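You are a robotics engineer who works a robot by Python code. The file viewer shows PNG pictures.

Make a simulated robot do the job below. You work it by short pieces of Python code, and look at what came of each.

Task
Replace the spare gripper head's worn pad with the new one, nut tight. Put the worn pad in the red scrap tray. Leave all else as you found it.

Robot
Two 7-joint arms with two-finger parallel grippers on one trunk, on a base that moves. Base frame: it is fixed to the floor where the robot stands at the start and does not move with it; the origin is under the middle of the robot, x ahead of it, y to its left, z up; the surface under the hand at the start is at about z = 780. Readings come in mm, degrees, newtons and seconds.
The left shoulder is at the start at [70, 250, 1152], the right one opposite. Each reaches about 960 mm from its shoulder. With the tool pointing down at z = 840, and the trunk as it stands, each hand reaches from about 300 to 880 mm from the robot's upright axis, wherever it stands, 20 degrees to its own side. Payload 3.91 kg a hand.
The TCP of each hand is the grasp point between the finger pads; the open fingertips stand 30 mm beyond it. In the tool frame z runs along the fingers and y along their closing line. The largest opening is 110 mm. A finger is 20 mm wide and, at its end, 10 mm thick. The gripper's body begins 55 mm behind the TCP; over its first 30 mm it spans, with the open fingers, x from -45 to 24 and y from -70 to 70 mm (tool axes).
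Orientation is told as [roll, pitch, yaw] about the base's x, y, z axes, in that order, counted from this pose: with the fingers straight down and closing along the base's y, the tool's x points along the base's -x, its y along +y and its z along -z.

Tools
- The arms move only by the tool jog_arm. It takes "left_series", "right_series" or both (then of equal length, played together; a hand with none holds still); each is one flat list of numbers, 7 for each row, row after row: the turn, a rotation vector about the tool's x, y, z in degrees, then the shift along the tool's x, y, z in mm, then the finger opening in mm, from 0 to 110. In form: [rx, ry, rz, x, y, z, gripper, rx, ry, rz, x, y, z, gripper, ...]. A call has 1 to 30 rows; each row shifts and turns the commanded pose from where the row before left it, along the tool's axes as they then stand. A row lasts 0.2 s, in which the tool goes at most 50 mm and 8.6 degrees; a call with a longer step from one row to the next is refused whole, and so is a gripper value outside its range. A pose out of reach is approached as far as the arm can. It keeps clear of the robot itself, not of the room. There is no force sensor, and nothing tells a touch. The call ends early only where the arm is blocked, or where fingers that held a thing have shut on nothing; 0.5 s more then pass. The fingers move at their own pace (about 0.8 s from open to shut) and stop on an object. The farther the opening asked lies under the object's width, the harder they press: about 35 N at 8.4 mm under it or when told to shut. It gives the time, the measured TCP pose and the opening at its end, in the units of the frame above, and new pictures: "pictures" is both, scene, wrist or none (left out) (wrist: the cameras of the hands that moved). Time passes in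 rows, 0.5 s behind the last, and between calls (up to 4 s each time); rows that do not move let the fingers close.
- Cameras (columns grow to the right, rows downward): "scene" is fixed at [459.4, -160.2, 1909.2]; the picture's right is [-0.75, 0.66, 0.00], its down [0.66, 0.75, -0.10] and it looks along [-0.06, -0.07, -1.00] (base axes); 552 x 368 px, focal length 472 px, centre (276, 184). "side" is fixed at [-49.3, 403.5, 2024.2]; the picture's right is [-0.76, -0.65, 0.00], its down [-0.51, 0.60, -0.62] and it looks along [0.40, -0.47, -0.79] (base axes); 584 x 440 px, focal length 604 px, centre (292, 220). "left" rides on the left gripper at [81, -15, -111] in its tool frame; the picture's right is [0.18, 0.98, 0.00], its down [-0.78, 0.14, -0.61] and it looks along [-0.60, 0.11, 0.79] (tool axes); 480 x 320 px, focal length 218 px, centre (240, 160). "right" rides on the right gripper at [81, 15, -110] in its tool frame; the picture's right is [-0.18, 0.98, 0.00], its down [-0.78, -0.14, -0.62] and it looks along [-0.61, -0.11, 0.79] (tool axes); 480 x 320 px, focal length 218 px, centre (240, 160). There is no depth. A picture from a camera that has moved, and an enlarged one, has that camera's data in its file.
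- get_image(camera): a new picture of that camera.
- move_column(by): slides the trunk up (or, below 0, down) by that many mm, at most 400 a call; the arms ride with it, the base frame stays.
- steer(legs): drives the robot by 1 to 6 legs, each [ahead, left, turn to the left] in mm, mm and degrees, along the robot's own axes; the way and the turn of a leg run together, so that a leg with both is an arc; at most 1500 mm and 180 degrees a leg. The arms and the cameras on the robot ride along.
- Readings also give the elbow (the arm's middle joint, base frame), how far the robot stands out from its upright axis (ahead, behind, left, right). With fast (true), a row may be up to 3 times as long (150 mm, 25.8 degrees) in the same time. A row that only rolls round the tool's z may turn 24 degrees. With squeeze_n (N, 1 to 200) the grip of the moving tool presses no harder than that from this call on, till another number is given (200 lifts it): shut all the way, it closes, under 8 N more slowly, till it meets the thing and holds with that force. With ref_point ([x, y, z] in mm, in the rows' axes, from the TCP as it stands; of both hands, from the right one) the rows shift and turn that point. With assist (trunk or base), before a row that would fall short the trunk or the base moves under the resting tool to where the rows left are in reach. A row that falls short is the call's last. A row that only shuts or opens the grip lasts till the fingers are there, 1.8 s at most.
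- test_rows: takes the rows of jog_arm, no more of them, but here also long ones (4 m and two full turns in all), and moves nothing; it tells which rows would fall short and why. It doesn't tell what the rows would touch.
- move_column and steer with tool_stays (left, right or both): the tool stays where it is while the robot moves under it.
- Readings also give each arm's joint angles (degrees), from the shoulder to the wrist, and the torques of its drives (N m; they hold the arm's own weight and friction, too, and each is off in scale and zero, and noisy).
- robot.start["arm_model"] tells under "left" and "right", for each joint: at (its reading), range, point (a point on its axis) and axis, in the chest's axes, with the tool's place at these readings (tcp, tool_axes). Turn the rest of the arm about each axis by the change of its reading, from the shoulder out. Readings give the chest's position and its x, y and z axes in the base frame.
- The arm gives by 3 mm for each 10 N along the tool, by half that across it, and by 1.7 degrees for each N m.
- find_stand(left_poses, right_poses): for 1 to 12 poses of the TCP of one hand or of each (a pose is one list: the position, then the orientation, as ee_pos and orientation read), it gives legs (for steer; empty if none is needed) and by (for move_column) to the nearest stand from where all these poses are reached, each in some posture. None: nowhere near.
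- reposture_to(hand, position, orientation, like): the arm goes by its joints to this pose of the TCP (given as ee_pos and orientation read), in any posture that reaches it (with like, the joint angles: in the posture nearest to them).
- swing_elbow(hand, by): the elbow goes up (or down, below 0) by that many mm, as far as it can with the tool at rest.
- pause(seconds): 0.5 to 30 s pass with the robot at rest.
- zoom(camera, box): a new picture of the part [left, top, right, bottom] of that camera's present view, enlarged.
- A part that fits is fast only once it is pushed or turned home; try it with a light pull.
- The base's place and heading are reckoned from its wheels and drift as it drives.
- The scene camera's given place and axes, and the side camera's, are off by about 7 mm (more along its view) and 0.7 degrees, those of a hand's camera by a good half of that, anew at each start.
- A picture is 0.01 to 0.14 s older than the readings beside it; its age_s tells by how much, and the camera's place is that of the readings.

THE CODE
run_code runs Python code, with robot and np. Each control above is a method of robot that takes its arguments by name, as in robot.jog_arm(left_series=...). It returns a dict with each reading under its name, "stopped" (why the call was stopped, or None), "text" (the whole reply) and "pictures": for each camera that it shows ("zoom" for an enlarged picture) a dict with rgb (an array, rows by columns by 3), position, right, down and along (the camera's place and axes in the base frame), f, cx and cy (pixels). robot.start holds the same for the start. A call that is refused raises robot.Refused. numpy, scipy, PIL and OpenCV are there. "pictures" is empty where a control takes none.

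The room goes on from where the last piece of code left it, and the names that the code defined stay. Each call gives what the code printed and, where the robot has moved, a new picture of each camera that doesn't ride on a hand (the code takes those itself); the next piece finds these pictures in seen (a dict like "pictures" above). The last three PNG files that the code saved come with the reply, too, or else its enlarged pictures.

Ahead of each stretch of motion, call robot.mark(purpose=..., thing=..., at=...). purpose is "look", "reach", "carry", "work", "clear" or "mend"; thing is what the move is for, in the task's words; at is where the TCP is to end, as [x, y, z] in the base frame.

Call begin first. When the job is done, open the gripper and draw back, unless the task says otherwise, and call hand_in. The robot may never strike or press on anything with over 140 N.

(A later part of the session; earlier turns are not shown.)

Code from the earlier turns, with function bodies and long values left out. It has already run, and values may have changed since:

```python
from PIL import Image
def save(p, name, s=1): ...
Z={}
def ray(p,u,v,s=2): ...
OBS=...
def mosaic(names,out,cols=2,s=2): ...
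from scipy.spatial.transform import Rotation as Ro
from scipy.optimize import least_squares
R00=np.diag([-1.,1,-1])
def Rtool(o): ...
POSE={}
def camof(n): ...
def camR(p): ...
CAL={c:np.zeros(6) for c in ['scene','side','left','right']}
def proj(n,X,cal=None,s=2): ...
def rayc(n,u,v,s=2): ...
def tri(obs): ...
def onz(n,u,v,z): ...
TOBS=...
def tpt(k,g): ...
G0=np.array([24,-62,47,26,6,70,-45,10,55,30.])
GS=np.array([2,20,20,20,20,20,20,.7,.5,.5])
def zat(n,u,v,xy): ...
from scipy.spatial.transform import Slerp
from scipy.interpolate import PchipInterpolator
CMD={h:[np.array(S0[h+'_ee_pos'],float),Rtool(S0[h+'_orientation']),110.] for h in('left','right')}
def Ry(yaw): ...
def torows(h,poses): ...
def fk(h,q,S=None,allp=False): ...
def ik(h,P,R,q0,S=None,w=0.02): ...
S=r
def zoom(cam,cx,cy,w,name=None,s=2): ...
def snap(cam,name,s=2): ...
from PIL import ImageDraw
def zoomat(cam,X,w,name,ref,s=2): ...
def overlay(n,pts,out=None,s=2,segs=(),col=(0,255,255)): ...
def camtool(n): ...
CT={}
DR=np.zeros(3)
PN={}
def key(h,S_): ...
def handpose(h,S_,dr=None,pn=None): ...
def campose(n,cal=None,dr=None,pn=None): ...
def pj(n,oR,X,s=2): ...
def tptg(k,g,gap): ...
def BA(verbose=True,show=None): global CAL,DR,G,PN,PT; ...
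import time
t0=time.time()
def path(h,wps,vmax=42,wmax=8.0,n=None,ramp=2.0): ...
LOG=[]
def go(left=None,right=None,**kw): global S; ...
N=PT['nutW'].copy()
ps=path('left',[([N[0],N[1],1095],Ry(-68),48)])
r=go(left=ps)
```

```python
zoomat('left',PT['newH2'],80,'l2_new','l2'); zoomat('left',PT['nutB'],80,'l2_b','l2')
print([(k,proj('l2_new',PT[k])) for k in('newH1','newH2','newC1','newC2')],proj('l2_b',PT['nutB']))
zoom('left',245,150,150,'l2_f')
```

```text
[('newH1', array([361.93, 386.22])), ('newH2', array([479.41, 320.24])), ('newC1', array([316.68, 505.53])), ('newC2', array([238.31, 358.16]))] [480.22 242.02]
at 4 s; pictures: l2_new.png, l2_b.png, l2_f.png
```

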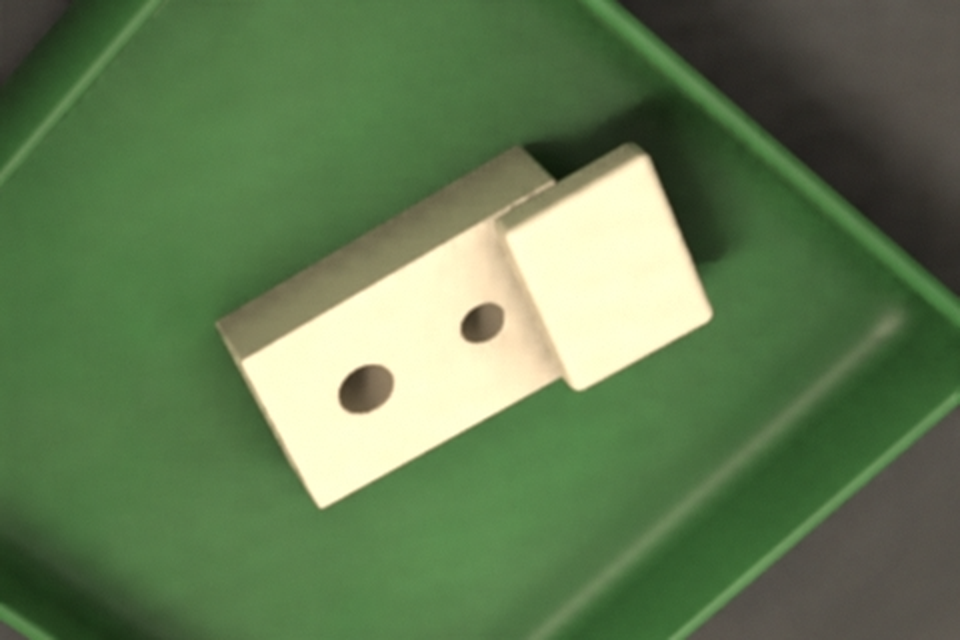

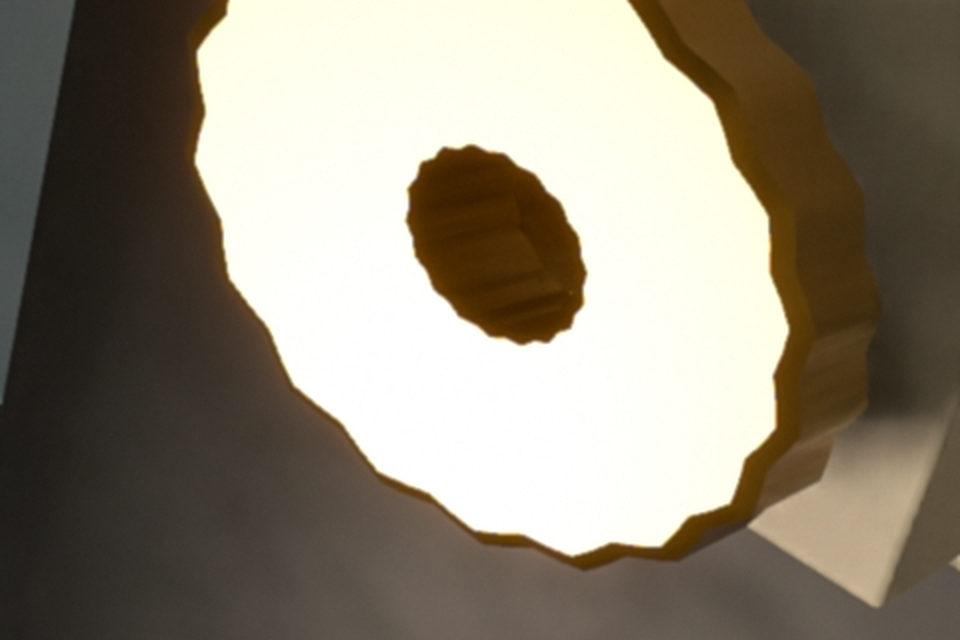

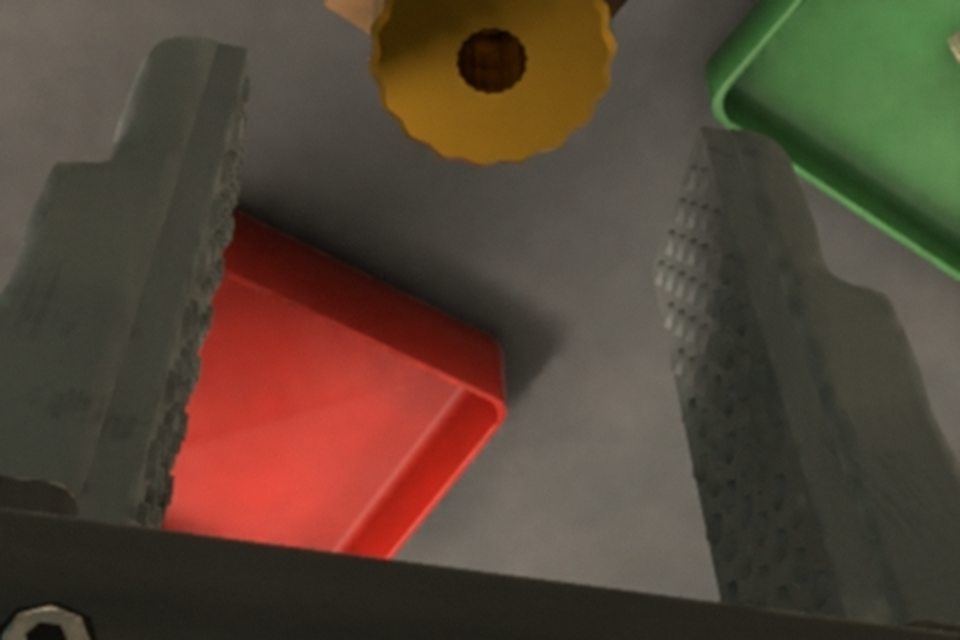

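```python
OBS['nutW'].append(('l2_n',462,424)); OBS['pinW'].append(('l2_n',591,127)); OBS['nutB'].append(('l2_b',496,245))
for k,uv in dict(newH1=(366,388),newH2=(483,322),newC1=(321,509),newC2=(241,361),newC2b=(216,322),newC3b=(518,146)).items(): OBS[k].append(('l2_new',*uv))
for k,uv in {'s+a':(364,226),'s+b':(467,249),'s-b':(724,309),'s-a':(831,333),'t++':(466,535),'t+-':(704,594)}.items(): TOBS.append(('left',k,'si_2',*uv))
for k,uv in {'t+-':(247,47),'t++':(702,127),'t-+':(655,268)}.items(): TOBS.append(('left',k,'l2_f',*uv))
OBS['nutW'].append(('si_2',569,609))
OBS['Wc1']=[('sc_worn',501,164),('si_2',669,688),('l2_n',211,339)]
BA(show=['nutW','pinW','nutB','newH1','newH2','Wc1'])
p,R=handpose('left',S); print(p,Ro.from_matrix(R@R00).as_euler('xyz',degrees=True),'nut in tool',(PT['nutW']-p)@R)
import cv2
a=cv2.cvtColor(Z['L0']['rgb'],cv2.COLOR_RGB2GRAY).astype(np.float32);b=cv2.cvtColor(Z['l2']['rgb'],cv2.COLOR_RGB2GRAY).astype(np.float32)
print(cv2.phaseCorrelate(a[265:320,215:320],b[265:320,215:320]))
```

```text
cost 24.521075757150086 319
[('rightt--', 'si_rf', [0.1, -3.8])]
scene [-1.24  2.48  0.11 -0.01 -0.27 -0.25] [1.46 1.5  1.52 0.1  0.1  0.09]
side [ 3.05  2.18 -2.62 -0.27 -0.19 -0.07] [1.54 1.72 2.11 0.08 0.07 0.07]
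left [-1.83  1.93  3.8  -0.22  0.18 -0.31] [0.13 0.4  0.55 0.09 0.07 0.05]
right [-2.77  1.15  3.48 -0.05 -0.04  0.5 ] [0.15 0.41 0.55 0.11 0.09 0.06]
[ 23.45 -64.44  46.03  25.28   5.58  71.42 -48.75   9.62  56.07  29.96] drift [ 1.61  2.73 -0.  ]
('left', 0.0) [-0.02 -0.19  0.26  0.1   0.06 -0.01]
('left', 1.8) [ 0.55  0.19 -0.02 -0.04 -0.   -0.01]
('left', 4.2) [-0.53 -0.17 -0.46 -0.   -0.03  0.03]
('right', 0.0) [ 0.02  0.15  0.22 -0.05 -0.04 -0.01]
nutW [ 441.74 -345.98 1044.14] [0.57 0.57 0.76]
nutB [ 337.7  -342.12 1044.13] [0.56 0.53 0.75]
pinW [ 442.4  -326.03 1020.9 ] [0.59 0.58 0.93]
newH1 [ 654.42 -352.36  799.35] [1.06 0.88 1.4 ]
newH2 [ 661.63 -333.66  799.62] [1.07 0.87 1.39]
Wc1 [ 424.5  -360.59 1019.8 ] [0.58 0.64 1.  ]
[ 440.08 -350.45 1094.64] [ -0.07  -0.11 -67.97] nut in tool [ 3.61  3.27 50.49]
((-0.0710461864141223, 0.014402282410671319), 0.933838360287525)
at 4 s; pictures: none, as the robot has not moved
```

```python
N=PT['nutW'].copy()
CMD['left'][0]=handpose('left',S)[0]
ZG=N[2]+18.0
r=go(left=path('left',[([N[0],N[1],ZG+12],Ry(-68),44),([N[0],N[1],ZG],Ry(-68),42)],vmax=12))
snap('left','l3'); zoom('left',245,145,100,'l3_n')
p,R=handpose('left',S); print('axis px',proj('l3_n',p+R@[0,0,18.0]),proj('l3_n',PT['pinW']))
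zoomat('side',N+[0,0,40],97,'si_3','si_full')
```

```text
left t 6.0 world [ 441.31 -344.48 1063.4 ] err [-0.43  1.5   1.26] ori [-0.1, 0.1, -68.1] gap 41.9 
   q [100.9, 1.0, -85.4, 97.1, -78.6, 93.3, -151.2] tq [20.99, 1.17, 9.1, -2.62, -0.07, 0.09, 0.26] chest [2.2, -217.6, 1151.5]
axis px [454.09 219.29] [ 596.94 -121.76]
at 6 s; pictures: scene, side, l3.png, l3_n.png, si_3.png
```

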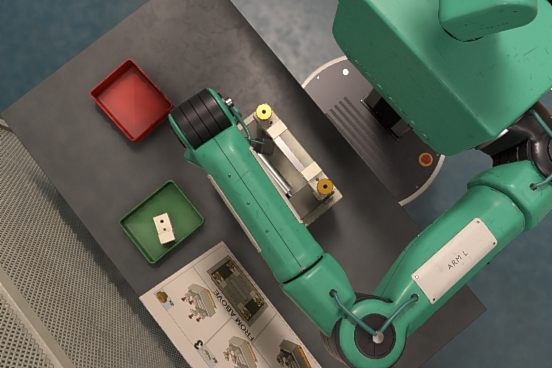

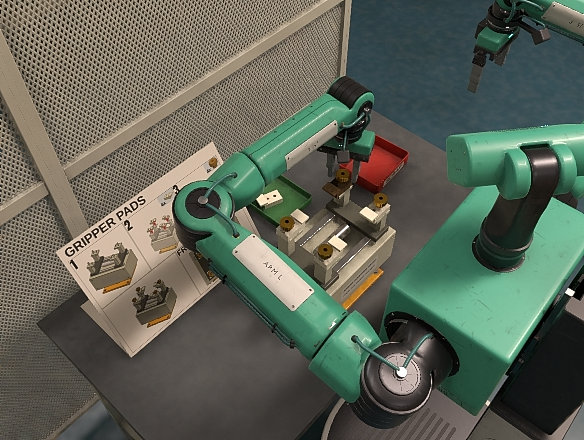

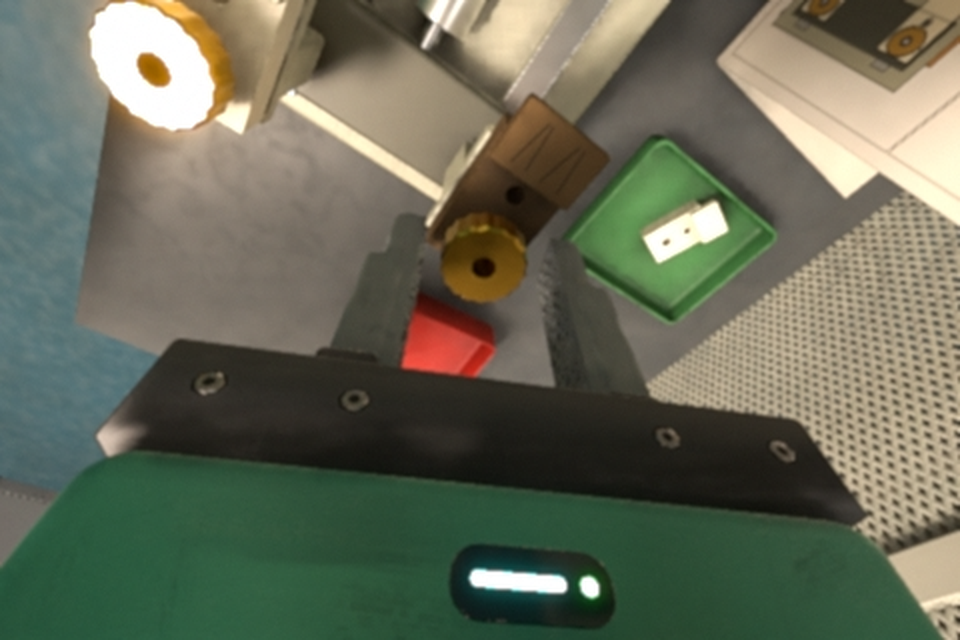

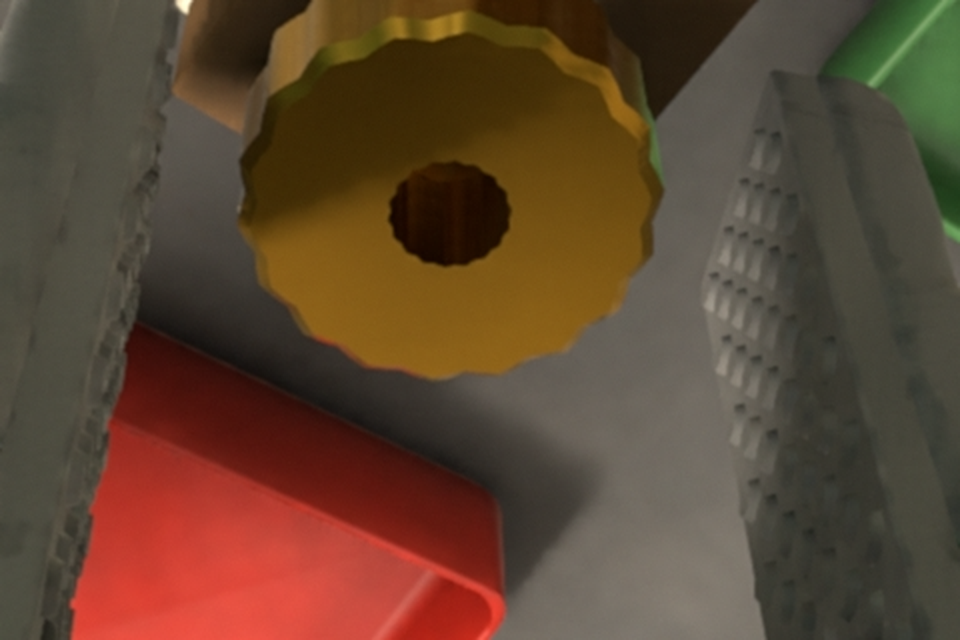

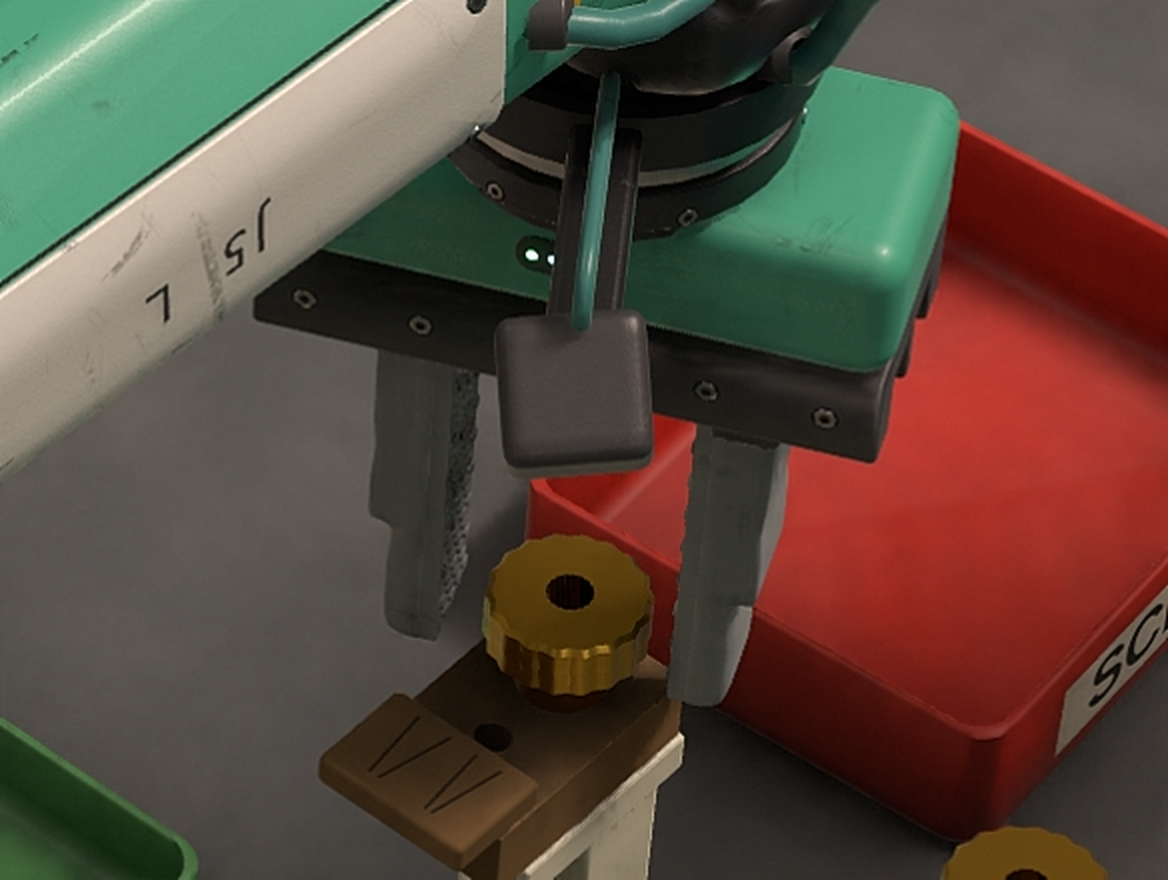

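```python
zoomat('left',PT['nutB'],80,'l3_b','l3'); zoomat('left',PT['newH2'],80,'l3_new','l3'); zoom('left',248,118,110,'l3_m')
from scipy import ndimage as ndi
def gray(n): return cv2.cvtColor(Z[n]['rgb'],cv2.COLOR_RGB2GRAY).astype(float)
def hole(n,X,rad,uv=None,sign=1,span=0.3,R=np.eye(3),ret=False):
    """fit a horizontal circular edge near world point X; returns pixel (2x) of its centre"""
    g=ndi.gaussian_filter(np.sqrt(gray(n)),0.7); oR=campose(n); X=np.array(X,float)
    if uv is not None: X=onz(n,*uv,X[2])
    th=np.linspace(0,2*np.pi,120,endpoint=False); D=np.c_[np.cos(th),np.sin(th),0*th]
    for it in range(4):
        rs=rad*np.linspace(1-span,1+span,61)
        q=pj(n,oR,X+D[:,None]*rs[None,:,None],1)-.5
        v=ndi.map_coordinates(g,[q[...,1],q[...,0]],order=3,mode='nearest'); gr=sign*np.gradient(v,axis=1); rr=rs[gr.argmax(1)]
        P=D[:,:2]*rr[:,None]
        s=least_squares(lambda x:np.linalg.norm(P-x[:2],axis=1)-x[2],[0,0,rad],loss='cauchy',f_scale=0.1)
        X=X+[s.x[0],s.x[1],0]; rad=s.x[2]; span=max(0.12,span*0.6)
    uv=pj(n,oR,X)
    return (uv,rad,np.median(np.abs(s.fun))) if ret else uv
for n,k,rad in[('l3_b','nutB',4.2),('l3_n','nutW',4.2),('l3_m','nutW',4.2),('l3_m','pinW',3.6),('l3_new','newH1',4.6),('l3_new','newH2',3.6),('si_3','nutW',4.2),('l2_n','nutW',4.2),('l2_b','nutB',4.2)]:
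    print(n,k,proj(n,PT[k]),hole(n,PT[k],rad,span=.45,ret=True))
```

```text
l3_b nutB [480.17 320.46] (array([477.21, 287.7 ]), np.float64(4.2748468165522135), np.float64(0.052101761381654565))
l3_n nutW [447.98 228.51] (array([449.79, 214.74]), np.float64(4.251087129200285), np.float64(0.04989064156234324))
l3_m nutW [424.72 472.31] (array([426.52, 459.75]), np.float64(4.233354201116448), np.float64(0.04976730251529338))
l3_m pinW [560.01 154.17] (array([562.68, 140.2 ]), np.float64(3.5994936850529), np.float64(0.05854518694818367))
l3_new newH1 [356.1  388.13] (array([357.51, 384.96]), np.float64(4.406314323188899), np.float64(0.03666309326964656))
l3_new newH2 [480.22 320.44] (array([480.8 , 317.36]), np.float64(3.429324906739736), np.float64(0.03912320540107861))
si_3 nutW [570.02 591.72] (array([570.23, 592.12]), np.float64(4.240156938983), np.float64(0.04981983318710226))
l2_n nutW [461.92 423.84] (array([461.58, 424.57]), np.float64(4.244986471407545), np.float64(0.04938658490158199))
l2_b nutB [495.9  245.39] (array([496.99, 246.88]), np.float64(4.266291857308937), np.float64(0.05087375546211659))
at 6 s; pictures: l3_b.png, l3_new.png, l3_m.png
```

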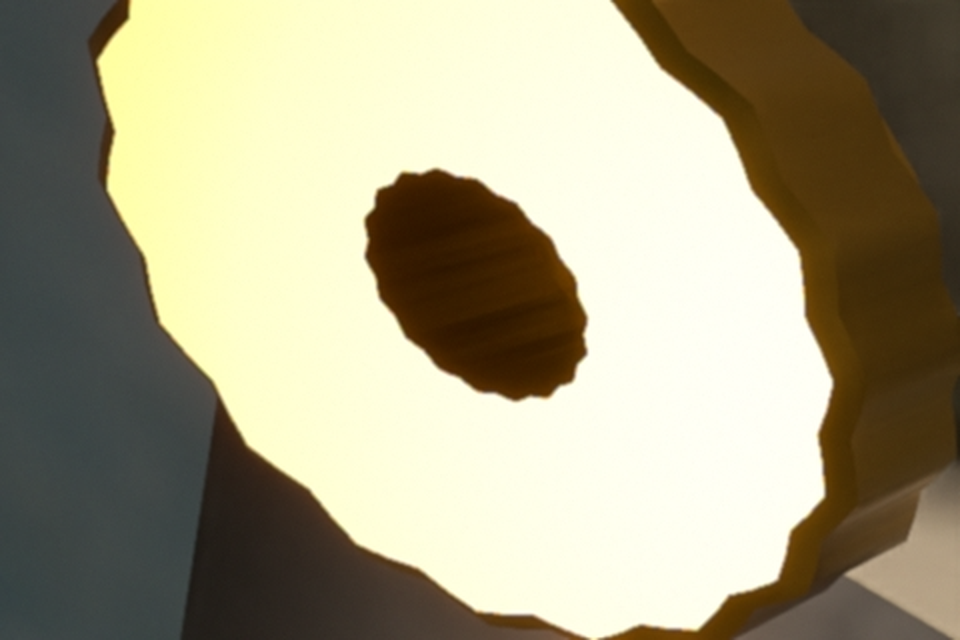

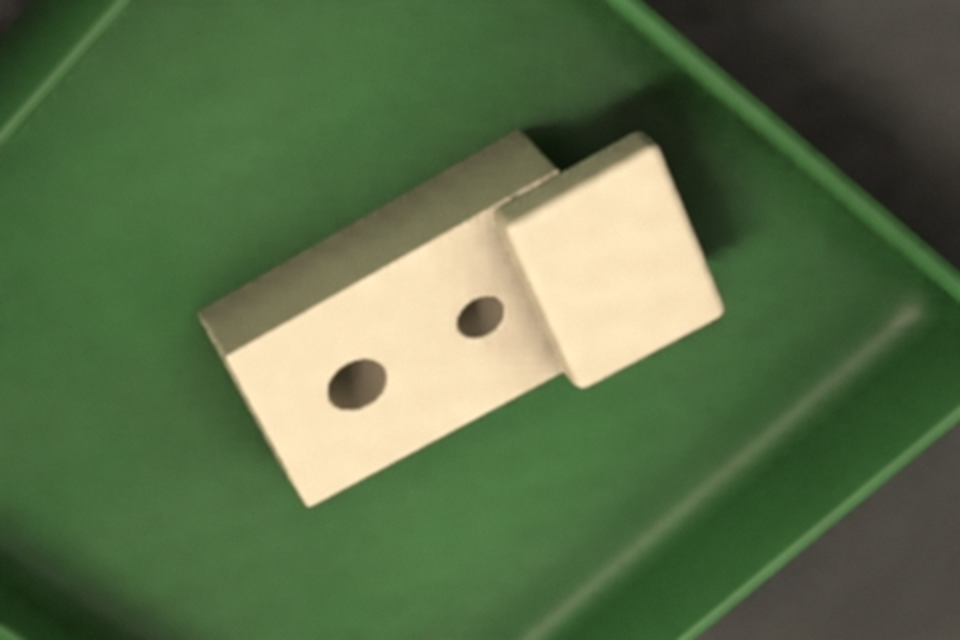

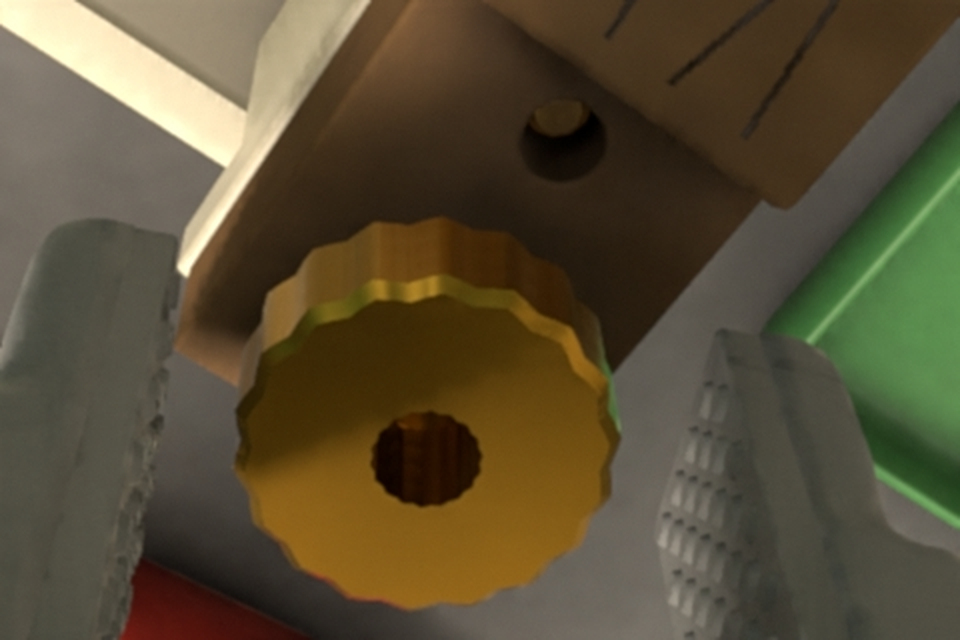

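```python
RAD=dict(nutW=4.25,nutB=4.25,nutC=4.25,nutD=4.25,pinW=3.6,pinB=3.6,pinC=3.6,newH1=4.5,newH2=3.5)
for n,k in[('l3_b','nutB'),('l3_m','nutW'),('l3_m','pinW'),('l3_new','newH1'),('l3_new','newH2')]:
    OBS[k].append((n,*hole(n,PT[k],RAD[k],span=.45)))
for k in RAD:
    new=[]
    for n,u,v in OBS[k]:
        uv=hole(n,PT[k],RAD[k],uv=(u,v),span=.2)
        if np.linalg.norm(uv-[u,v])>3: print('big',k,n,uv,u,v); uv=(u,v)
        new.append((n,*uv))
    OBS[k]=new
for k,uv in {'s+a':(304,298),'s+b':(421,324),'s-b':(706,391),'s-a':(825,418),'t++':(436,640),'t+-':(668,696)}.items(): TOBS.append(('left',k,'si_3',*uv))
for k,uv in {'t+-':(177,236),'t++':(720,330),'t-+':(657,518)}.items(): TOBS.append(('left',k,'l3_m',*uv))
BA(show=['nutW','pinW','nutB','newH1','newH2','Wc1'])
p,R=handpose('left',S); print(p,Ro.from_matrix(R@R00).as_euler('xyz',degrees=True),'nut in tool',(PT['nutW']-p)@R)
```

```text
cost 28.47589073271582 353
[('rightt--', 'si_rf', [0.8, -3.6]), ('leftt++', 'l0_f2', [-3.2, 0.1]), ('leftt-+', 'l3_m', [0.3, 5.5])]
scene [-1.05  2.52  0.22 -0.01 -0.28 -0.26] [1.4  1.45 1.5  0.1  0.1  0.09]
side [ 3.11  2.06 -2.35 -0.28 -0.2  -0.06] [1.46 1.59 2.06 0.07 0.07 0.07]
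left [-1.83  1.96  3.89 -0.21  0.18 -0.31] [0.12 0.38 0.52 0.08 0.06 0.05]
right [-2.77  1.19  3.55 -0.04 -0.04  0.49] [0.15 0.39 0.52 0.1  0.08 0.06]
[ 23.4  -64.4   46.02  25.27   5.58  71.44 -48.83   9.53  56.01  29.96] drift [1.72 2.15 0.04]
('left', 0.0) [-0.01 -0.23  0.29  0.11  0.06 -0.01]
('left', 1.8) [ 0.39  0.41 -0.01 -0.04  0.   -0.03]
('left', 4.2) [-0.73  0.21 -0.52  0.   -0.04 -0.02]
('left', 6.0) [ 0.28 -0.66  0.12  0.03  0.01  0.06]
('right', 0.0) [ 0.01  0.2   0.1  -0.06 -0.05 -0.01]
nutW [ 441.81 -345.99 1043.93] [0.55 0.57 0.7 ]
nutB [ 337.78 -342.09 1043.96] [0.54 0.53 0.69]
pinW [ 442.48 -325.98 1020.57] [0.56 0.58 0.88]
newH1 [ 654.55 -352.3   799.45] [1.   0.85 1.27]
newH2 [ 661.83 -333.7   799.42] [1.   0.85 1.26]
Wc1 [ 424.52 -360.51 1019.73] [0.56 0.63 0.95]
[ 441.8  -345.39 1063.52] [ -0.1    0.13 -68.  ] nut in tool [-0.61 -0.18 19.59]
at 6 s; pictures: none, as the robot has not moved
```

```python
N=PT['nutW'].copy()
CMD['left'][0]=handpose('left',S)[0]
ZG=N[2]+18.4; Y0=-68
P0=np.array([N[0],N[1],ZG])
def nutview(tag,side=True):
    zoom('left',248,118,110,'l%s_m'%tag)
    if side: zoom('side',*SIDEC,97,'si_%s'%tag)
    p,R=handpose('left',S); n='l%s_m'%tag
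    uv,rad,e=hole(n,p+R@[0,0,18.4],4.25,span=.5,ret=True)
    X=onz(n,*uv,(p+R@[0,0,18.4])[2]); 
    # knurl phase in tool frame
    g=ndi.gaussian_filter(np.sqrt(gray(n)),0.6); th=np.linspace(0,2*np.pi,360,endpoint=False); D=np.c_[np.cos(th),np.sin(th),0*th]@R.T; rs=np.linspace(3.6,4.9,131)
    q=pj(n,campose(n),X+D[:,None]*rs[None,:,None],1)-.5; v=ndi.map_coordinates(g,[q[...,1],q[...,0]],order=3); rr=rs[np.gradient(v,axis=1).argmax(1)]
    F=np.fft.rfft(np.clip(rr-np.median(rr),-.2,.2))/180
    print('nut px',uv,'rad',round(rad,3),'in tool (z fixed)',(X-p)@R,'phase',round(-np.degrees(np.angle(F[18]))/18,1),'amp',abs(F[16:21]).round(3))
SIDEC=proj('si_full',N+[0,0,25],s=1)
robot.mark(purpose='reach',thing='nut of the worn pad',at=list(P0))
r=go(left=[(P0,Ry(Y0),36),(P0,Ry(Y0),0)])
nutview('4',side=False)
def turn(y0,y1,pa,pb,g,step=22,ramp=(6,12,18),g1=None):
    tot=abs(y1-y0); ramp=list(ramp); dn=[16,8] if step>16 else [step/2]
    k=max(0,int(np.ceil((tot-sum(ramp)-sum(dn))/step))); st=np.array(ramp+[step]*k+dn,float); st*=tot/st.sum()
    f=np.cumsum(st)/tot
    return [(np.array(pa)+(np.array(pb)-pa)*x,Ry(y0+(y1-y0)*x),g) for x in f]
robot.mark(purpose='work',thing='nut of the worn pad',at=list(P0))
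r=go(left=turn(Y0,Y0+90,P0,P0,0,step=20,ramp=(4,8,14)))
nutview('5'); print('side',hole('si_5',N,4.25,span=.45,ret=True),proj('si_5',N))
snap('left','l5')
```

```text
left t 6.7 world [ 442.12 -344.72 1062.  ] err [ 0.31  1.27 -0.33] ori [-0.2, 0.2, -68.1] gap 28.9 
   q [100.8, 1.0, -85.4, 96.9, -78.6, 93.4, -151.4] tq [20.83, 1.1, 8.07, -3.65, -0.74, 0.0, 0.28] chest [1.5, -217.0, 1151.8]
nut px [427.97 464.15] rad 4.225 in tool (z fixed) [-0.32 -0.13 18.4 ] phase -6.0 amp [0.   0.01 0.07 0.01 0.  ]
left t 8.5 world [ 441.82 -346.02 1063.1 ] err [ 0.01 -0.03  0.77] ori [0.1, 0.4, 21.7] gap 28.9 
   q [106.9, 1.2, -91.3, 96.9, -73.2, 86.9, -63.3] tq [20.32, 3.54, 6.87, -4.83, -0.99, 0.45, 0.23] chest [1.1, -216.5, 1151.0]
nut px [428.6  464.54] rad 4.193 in tool (z fixed) [-0.35 -0.07 18.4 ] phase -5.9 amp [0.   0.   0.07 0.   0.  ]
side (array([576.79, 534.78]), np.float64(4.873958416440277), np.float64(0.2609753212760544)) [574.95 534.25]
at 8 s; pictures: scene, side, l5_m.png, si_5.png, l5.png
```

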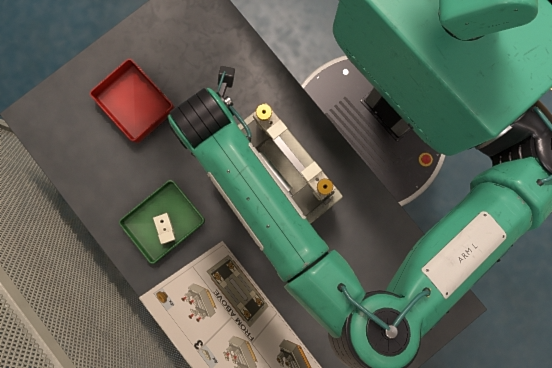

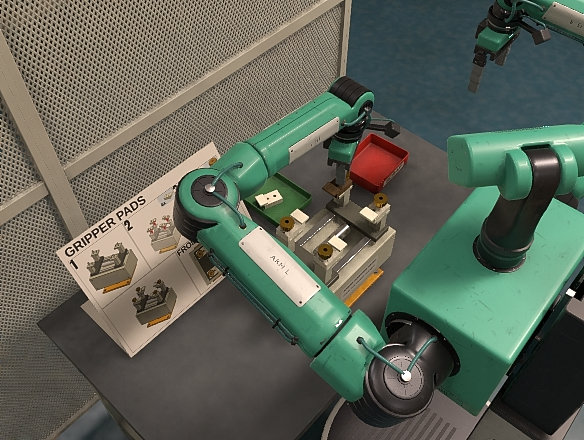

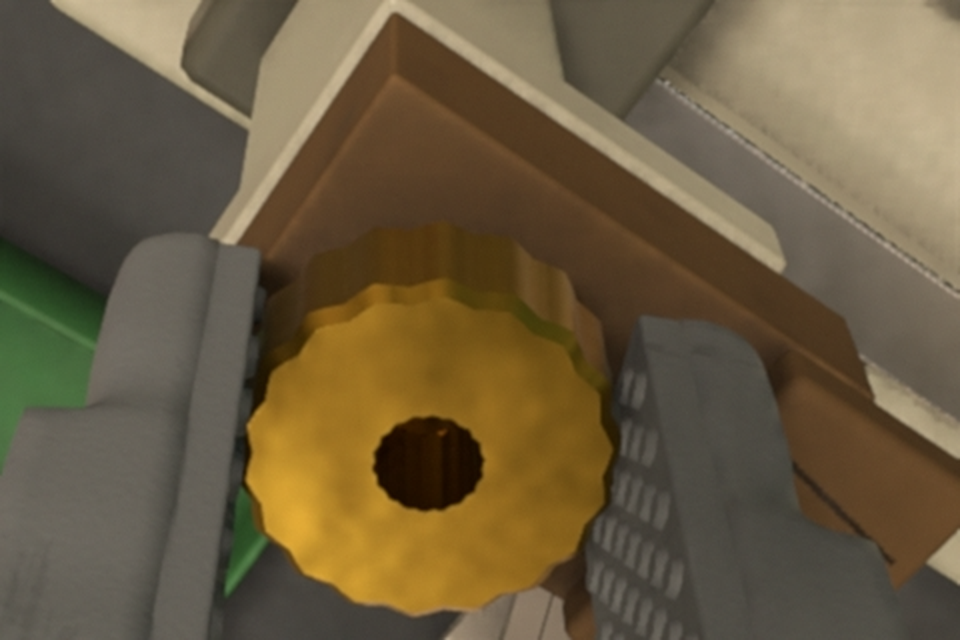

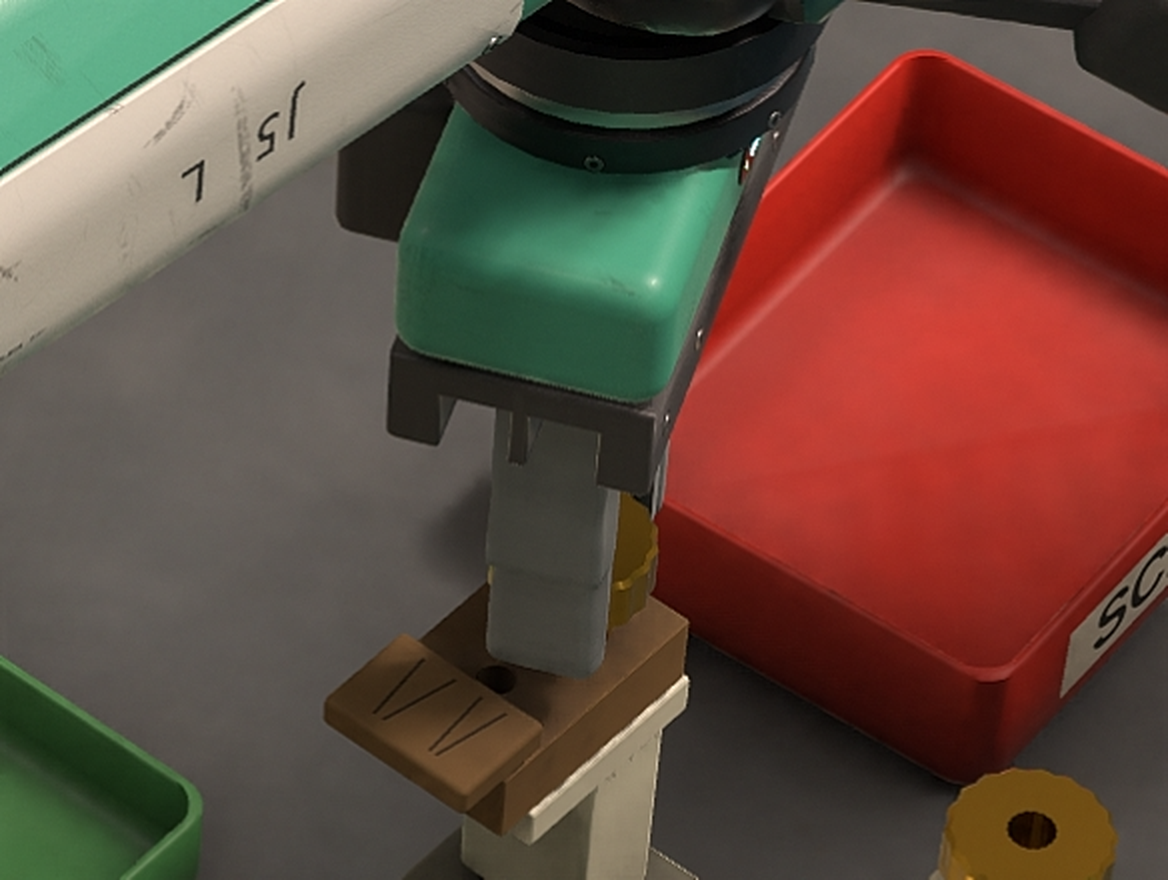

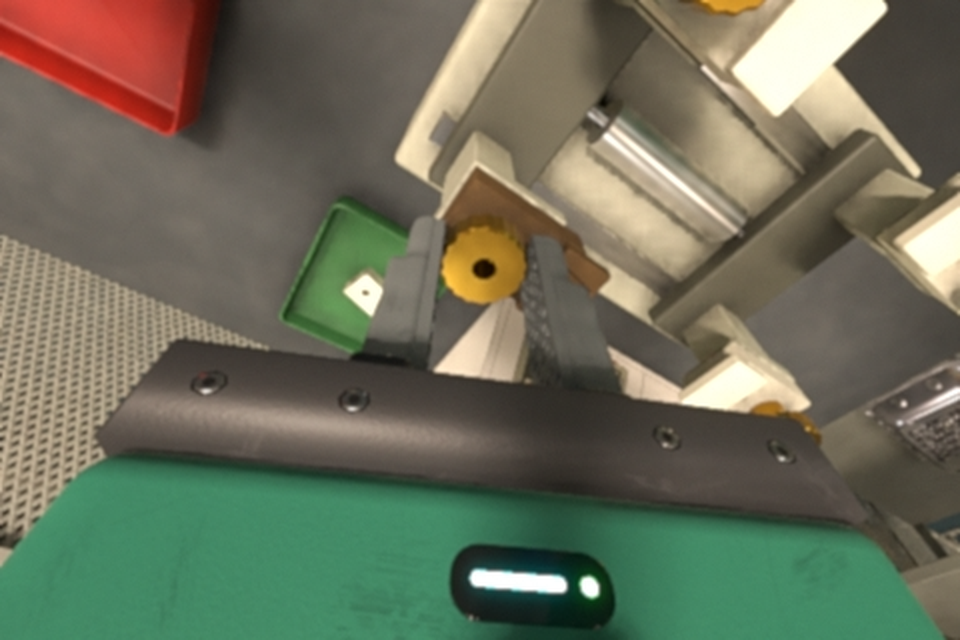

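```python
def rise(n,uv,X):
    # hand height from a known point, with the nut on the stud's axis
    S_=POSE[n]; p,R=handpose('left',S_); o,d=rayc(n,*uv)
    nut=p+R@[-.33,-.1,18.4]; o=o-nut
    t=((X[:2]-N[:2]-o[:2])@d[:2])/(d[:2]@d[:2]); q=o+t*d
    return X[2]-q[2]-N[2], np.linalg.norm(q[:2]+N[:2]-X[:2])
print(rise('l5_m',(395,73),PT['Wc1']), rise('l4_m',hole('l4_m',PT['pinW'],3.6,span=.45),PT['pinW']))
P1=P0+[0,0,2.0]
ps=turn(Y0+90,Y0+310,P0,P1,0)
print(robot.test_rows(left_series=torows('left',ps))['text'])
r=go(left=ps)
nutview('6'); print('side',hole('si_6',N,4.25,span=.45,ret=True),proj('si_6',N))
snap('left','l6'); print([l for l in r['text'].split('\n') if 'allow' in l])
```

```text
(np.float64(-0.792722940360818), np.float64(0.4997529517578566)) (np.float64(-0.4928628132429367), np.float64(0.09548638925617794))
every row is in reach
left t 11.5 world [ 443.22 -345.32 1063.3 ] err [ 1.41  0.67 -1.03] ori [0.1, -0.3, -117.7] gap 28.9 
   q [133.6, -5.5, -117.4, 97.2, -44.1, 61.3, 141.6] tq [18.86, 8.18, 4.59, -7.73, -0.24, 0.47, 0.27] chest [2.3, -217.8, 1152.3]
nut px [428.26 464.8 ] rad 4.155 in tool (z fixed) [-0.38 -0.09 18.4 ] phase -6.6 amp [0.01 0.   0.07 0.   0.  ]
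side (array([572.85, 529.85]), np.float64(3.8347553851188474), np.float64(0.22820288535725153)) [574.95 534.25]
["left joints allow a turn about the tool's z of: [330.0, -50.0]"]
at 11 s; pictures: scene, side, l6_m.png, si_6.png, l6.png
```

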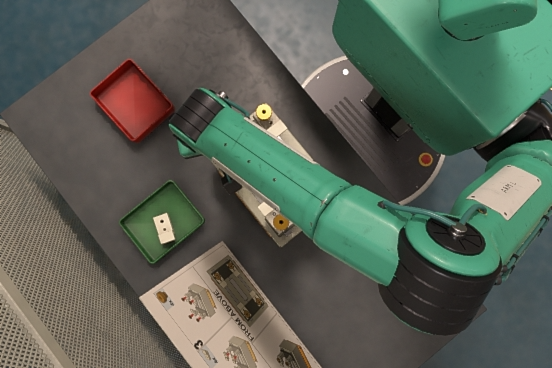

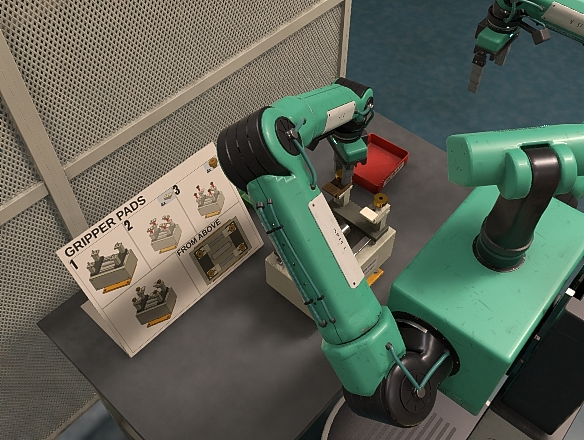

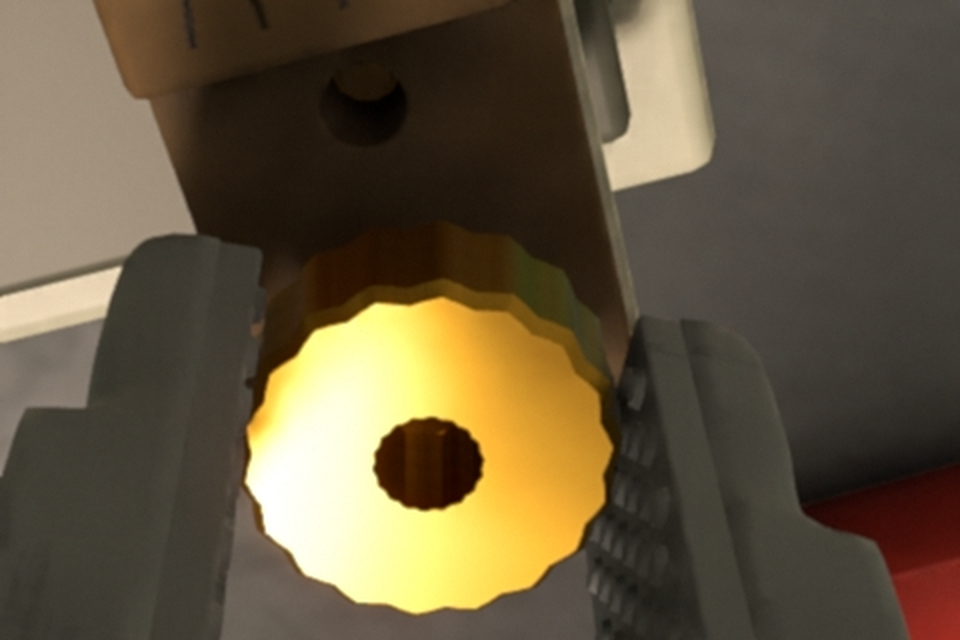

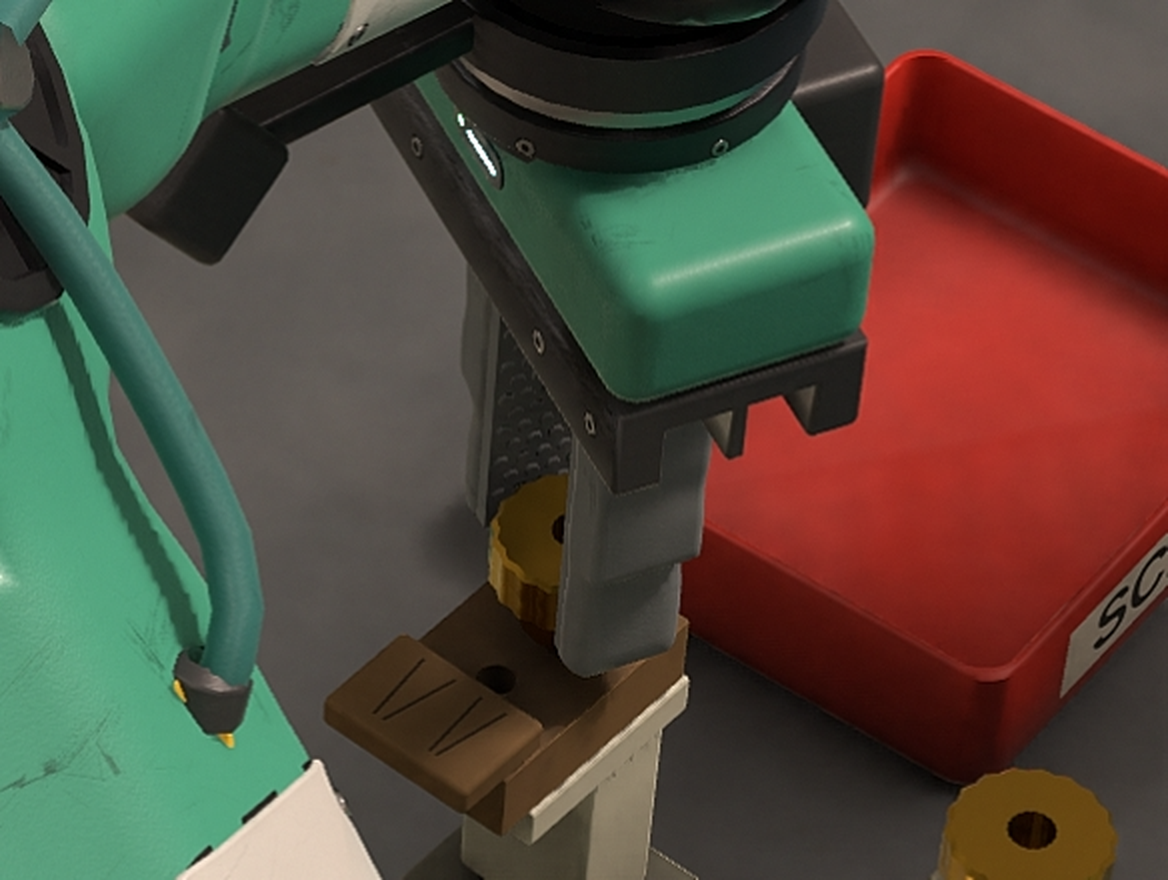

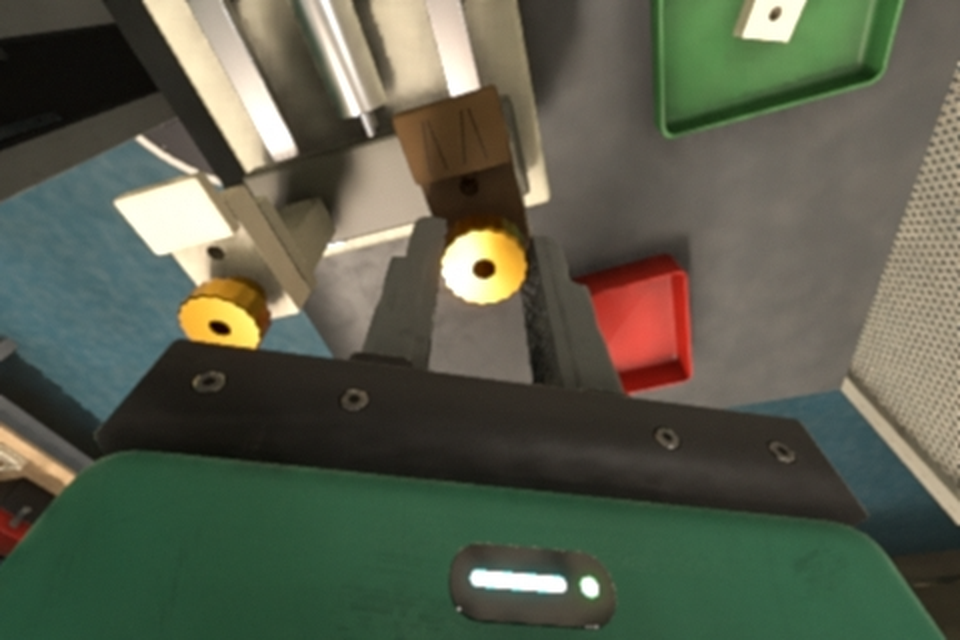

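```python
print(rise('l6_m',hole('l6_m',PT['pinW'],3.6,uv=(364,103),span=.2),PT['pinW']))
zoomat('left',PT['nutB']+[0,10,-10],100,'l6_b','l6'); zoomat('left',PT['newH1'],80,'l6_new','l6')
for n,k in[('l6_b','nutB'),('l6_b','pinB'),('l6_m','pinW'),('l6_new','newH1')]:
    uv,rad,e=hole(n,PT[k],RAD[k],span=.45,ret=True); print(n,k,uv,proj(n,PT[k]),rad,e); OBS[k].append((n,*uv))
for k,uv in {'s+a':(417,146),'s-b':(539,341),'s-a':(590,423)}.items(): TOBS.append(('left',k,'si_6',*uv))
BA(show=['nutW','pinW','nutB','newH1','newH2','Wc1'])
p,R=handpose('left',S); print(p,Ro.from_matrix(R@R00).as_euler('xyz',degrees=True),'old nut top in tool',(PT['nutW']-p)@R)
def crop(n,X,w=130,s=6):
    u,v=proj(n,X,s=1); return Image.fromarray(Z[n]['rgb']).transform((w*s,w*s),Image.EXTENT,(u-w/2,v-w/2,u+w/2,v+w/2),Image.BICUBIC)
def side_by(ims,out):
    M=Image.new('RGB',(sum(i.width for i in ims),max(i.height for i in ims)));x=0
    for i in ims: M.paste(i,(x,0));x+=i.width
    M.save(out)
side_by([crop('si_3',N-[0,0,8]),crop('si_6',N-[0,0,8])],'cmp.png')
```

```text
(np.float64(0.5256071779299418), np.float64(0.07804090449929761))
l6_b nutB [519.02 482.49] [503.07 491.13] 4.091152389625038 0.04608667176593162
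l6_b pinB [500.13 123.06] [486.79 130.37] 3.5476532047784826 0.05421493553585388
l6_m pinW [363.56 105.44] [350.54 110.99] 3.5218824400588065 0.05345999982240435
l6_new newH1 [493.05  84.11] [480.03  86.52] 4.453095394296611 0.03584754354523545
cost 190.0425202727977 373
[('rightt--', 'si_rf', [1.1, -3.7]), ('leftt++', 'l0_f2', [-3.1, 0.2]), ('leftt-+', 'l3_m', [0.1, 5.3]), ('lefts+a', 'si_6', [-46.7, -76.9])]
scene [-0.79  2.58  0.26 -0.01 -0.3  -0.26] [1.3  1.41 1.48 0.09 0.09 0.09]
side [ 3.18  2.45 -2.36 -0.26 -0.21 -0.07] [1.38 1.4  2.03 0.06 0.06 0.06]
left [-1.85  1.97  4.05 -0.21  0.19 -0.32] [0.12 0.36 0.52 0.07 0.06 0.05]
right [-2.76  1.2   3.72 -0.03 -0.04  0.48] [0.15 0.38 0.52 0.09 0.08 0.06]
[ 23.37 -64.34  45.95  25.23   5.58  71.46 -48.78   9.52  55.98  29.96] drift [1.55 2.35 0.01]
('left', 0.0) [-0.04 -0.18  0.22  0.09  0.05 -0.02]
('left', 1.8) [ 0.58  0.52 -0.04 -0.07 -0.01 -0.01]
('left', 4.2) [-0.4   0.24 -0.61 -0.01 -0.05 -0.01]
('left', 6.0) [ 0.61 -0.65  0.02  0.02  0.    0.06]
('left', 11.5) [-0.81 -0.12  0.28  0.09  0.05 -0.02]
('right', 0.0) [ 0.05  0.14  0.1  -0.08 -0.06 -0.01]
nutW [ 441.95 -346.13 1043.69] [0.53 0.55 0.68]
nutB [ 337.91 -342.21 1043.69] [0.53 0.51 0.66]
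pinW [ 442.54 -326.06 1020.64] [0.53 0.55 0.75]
newH1 [ 654.81 -352.52  799.1 ] [0.91 0.82 1.22]
newH2 [ 662.1  -333.91  799.07] [0.92 0.81 1.21]
Wc1 [ 424.64 -360.62 1019.57] [0.54 0.61 0.93]
[ 442.15 -345.52 1063.58] [   0.01   -0.24 -117.71] old nut top in tool [-0.56  0.1  19.89]
at 11 s; pictures: l6_b.png, l6_new.png, cmp.png
```

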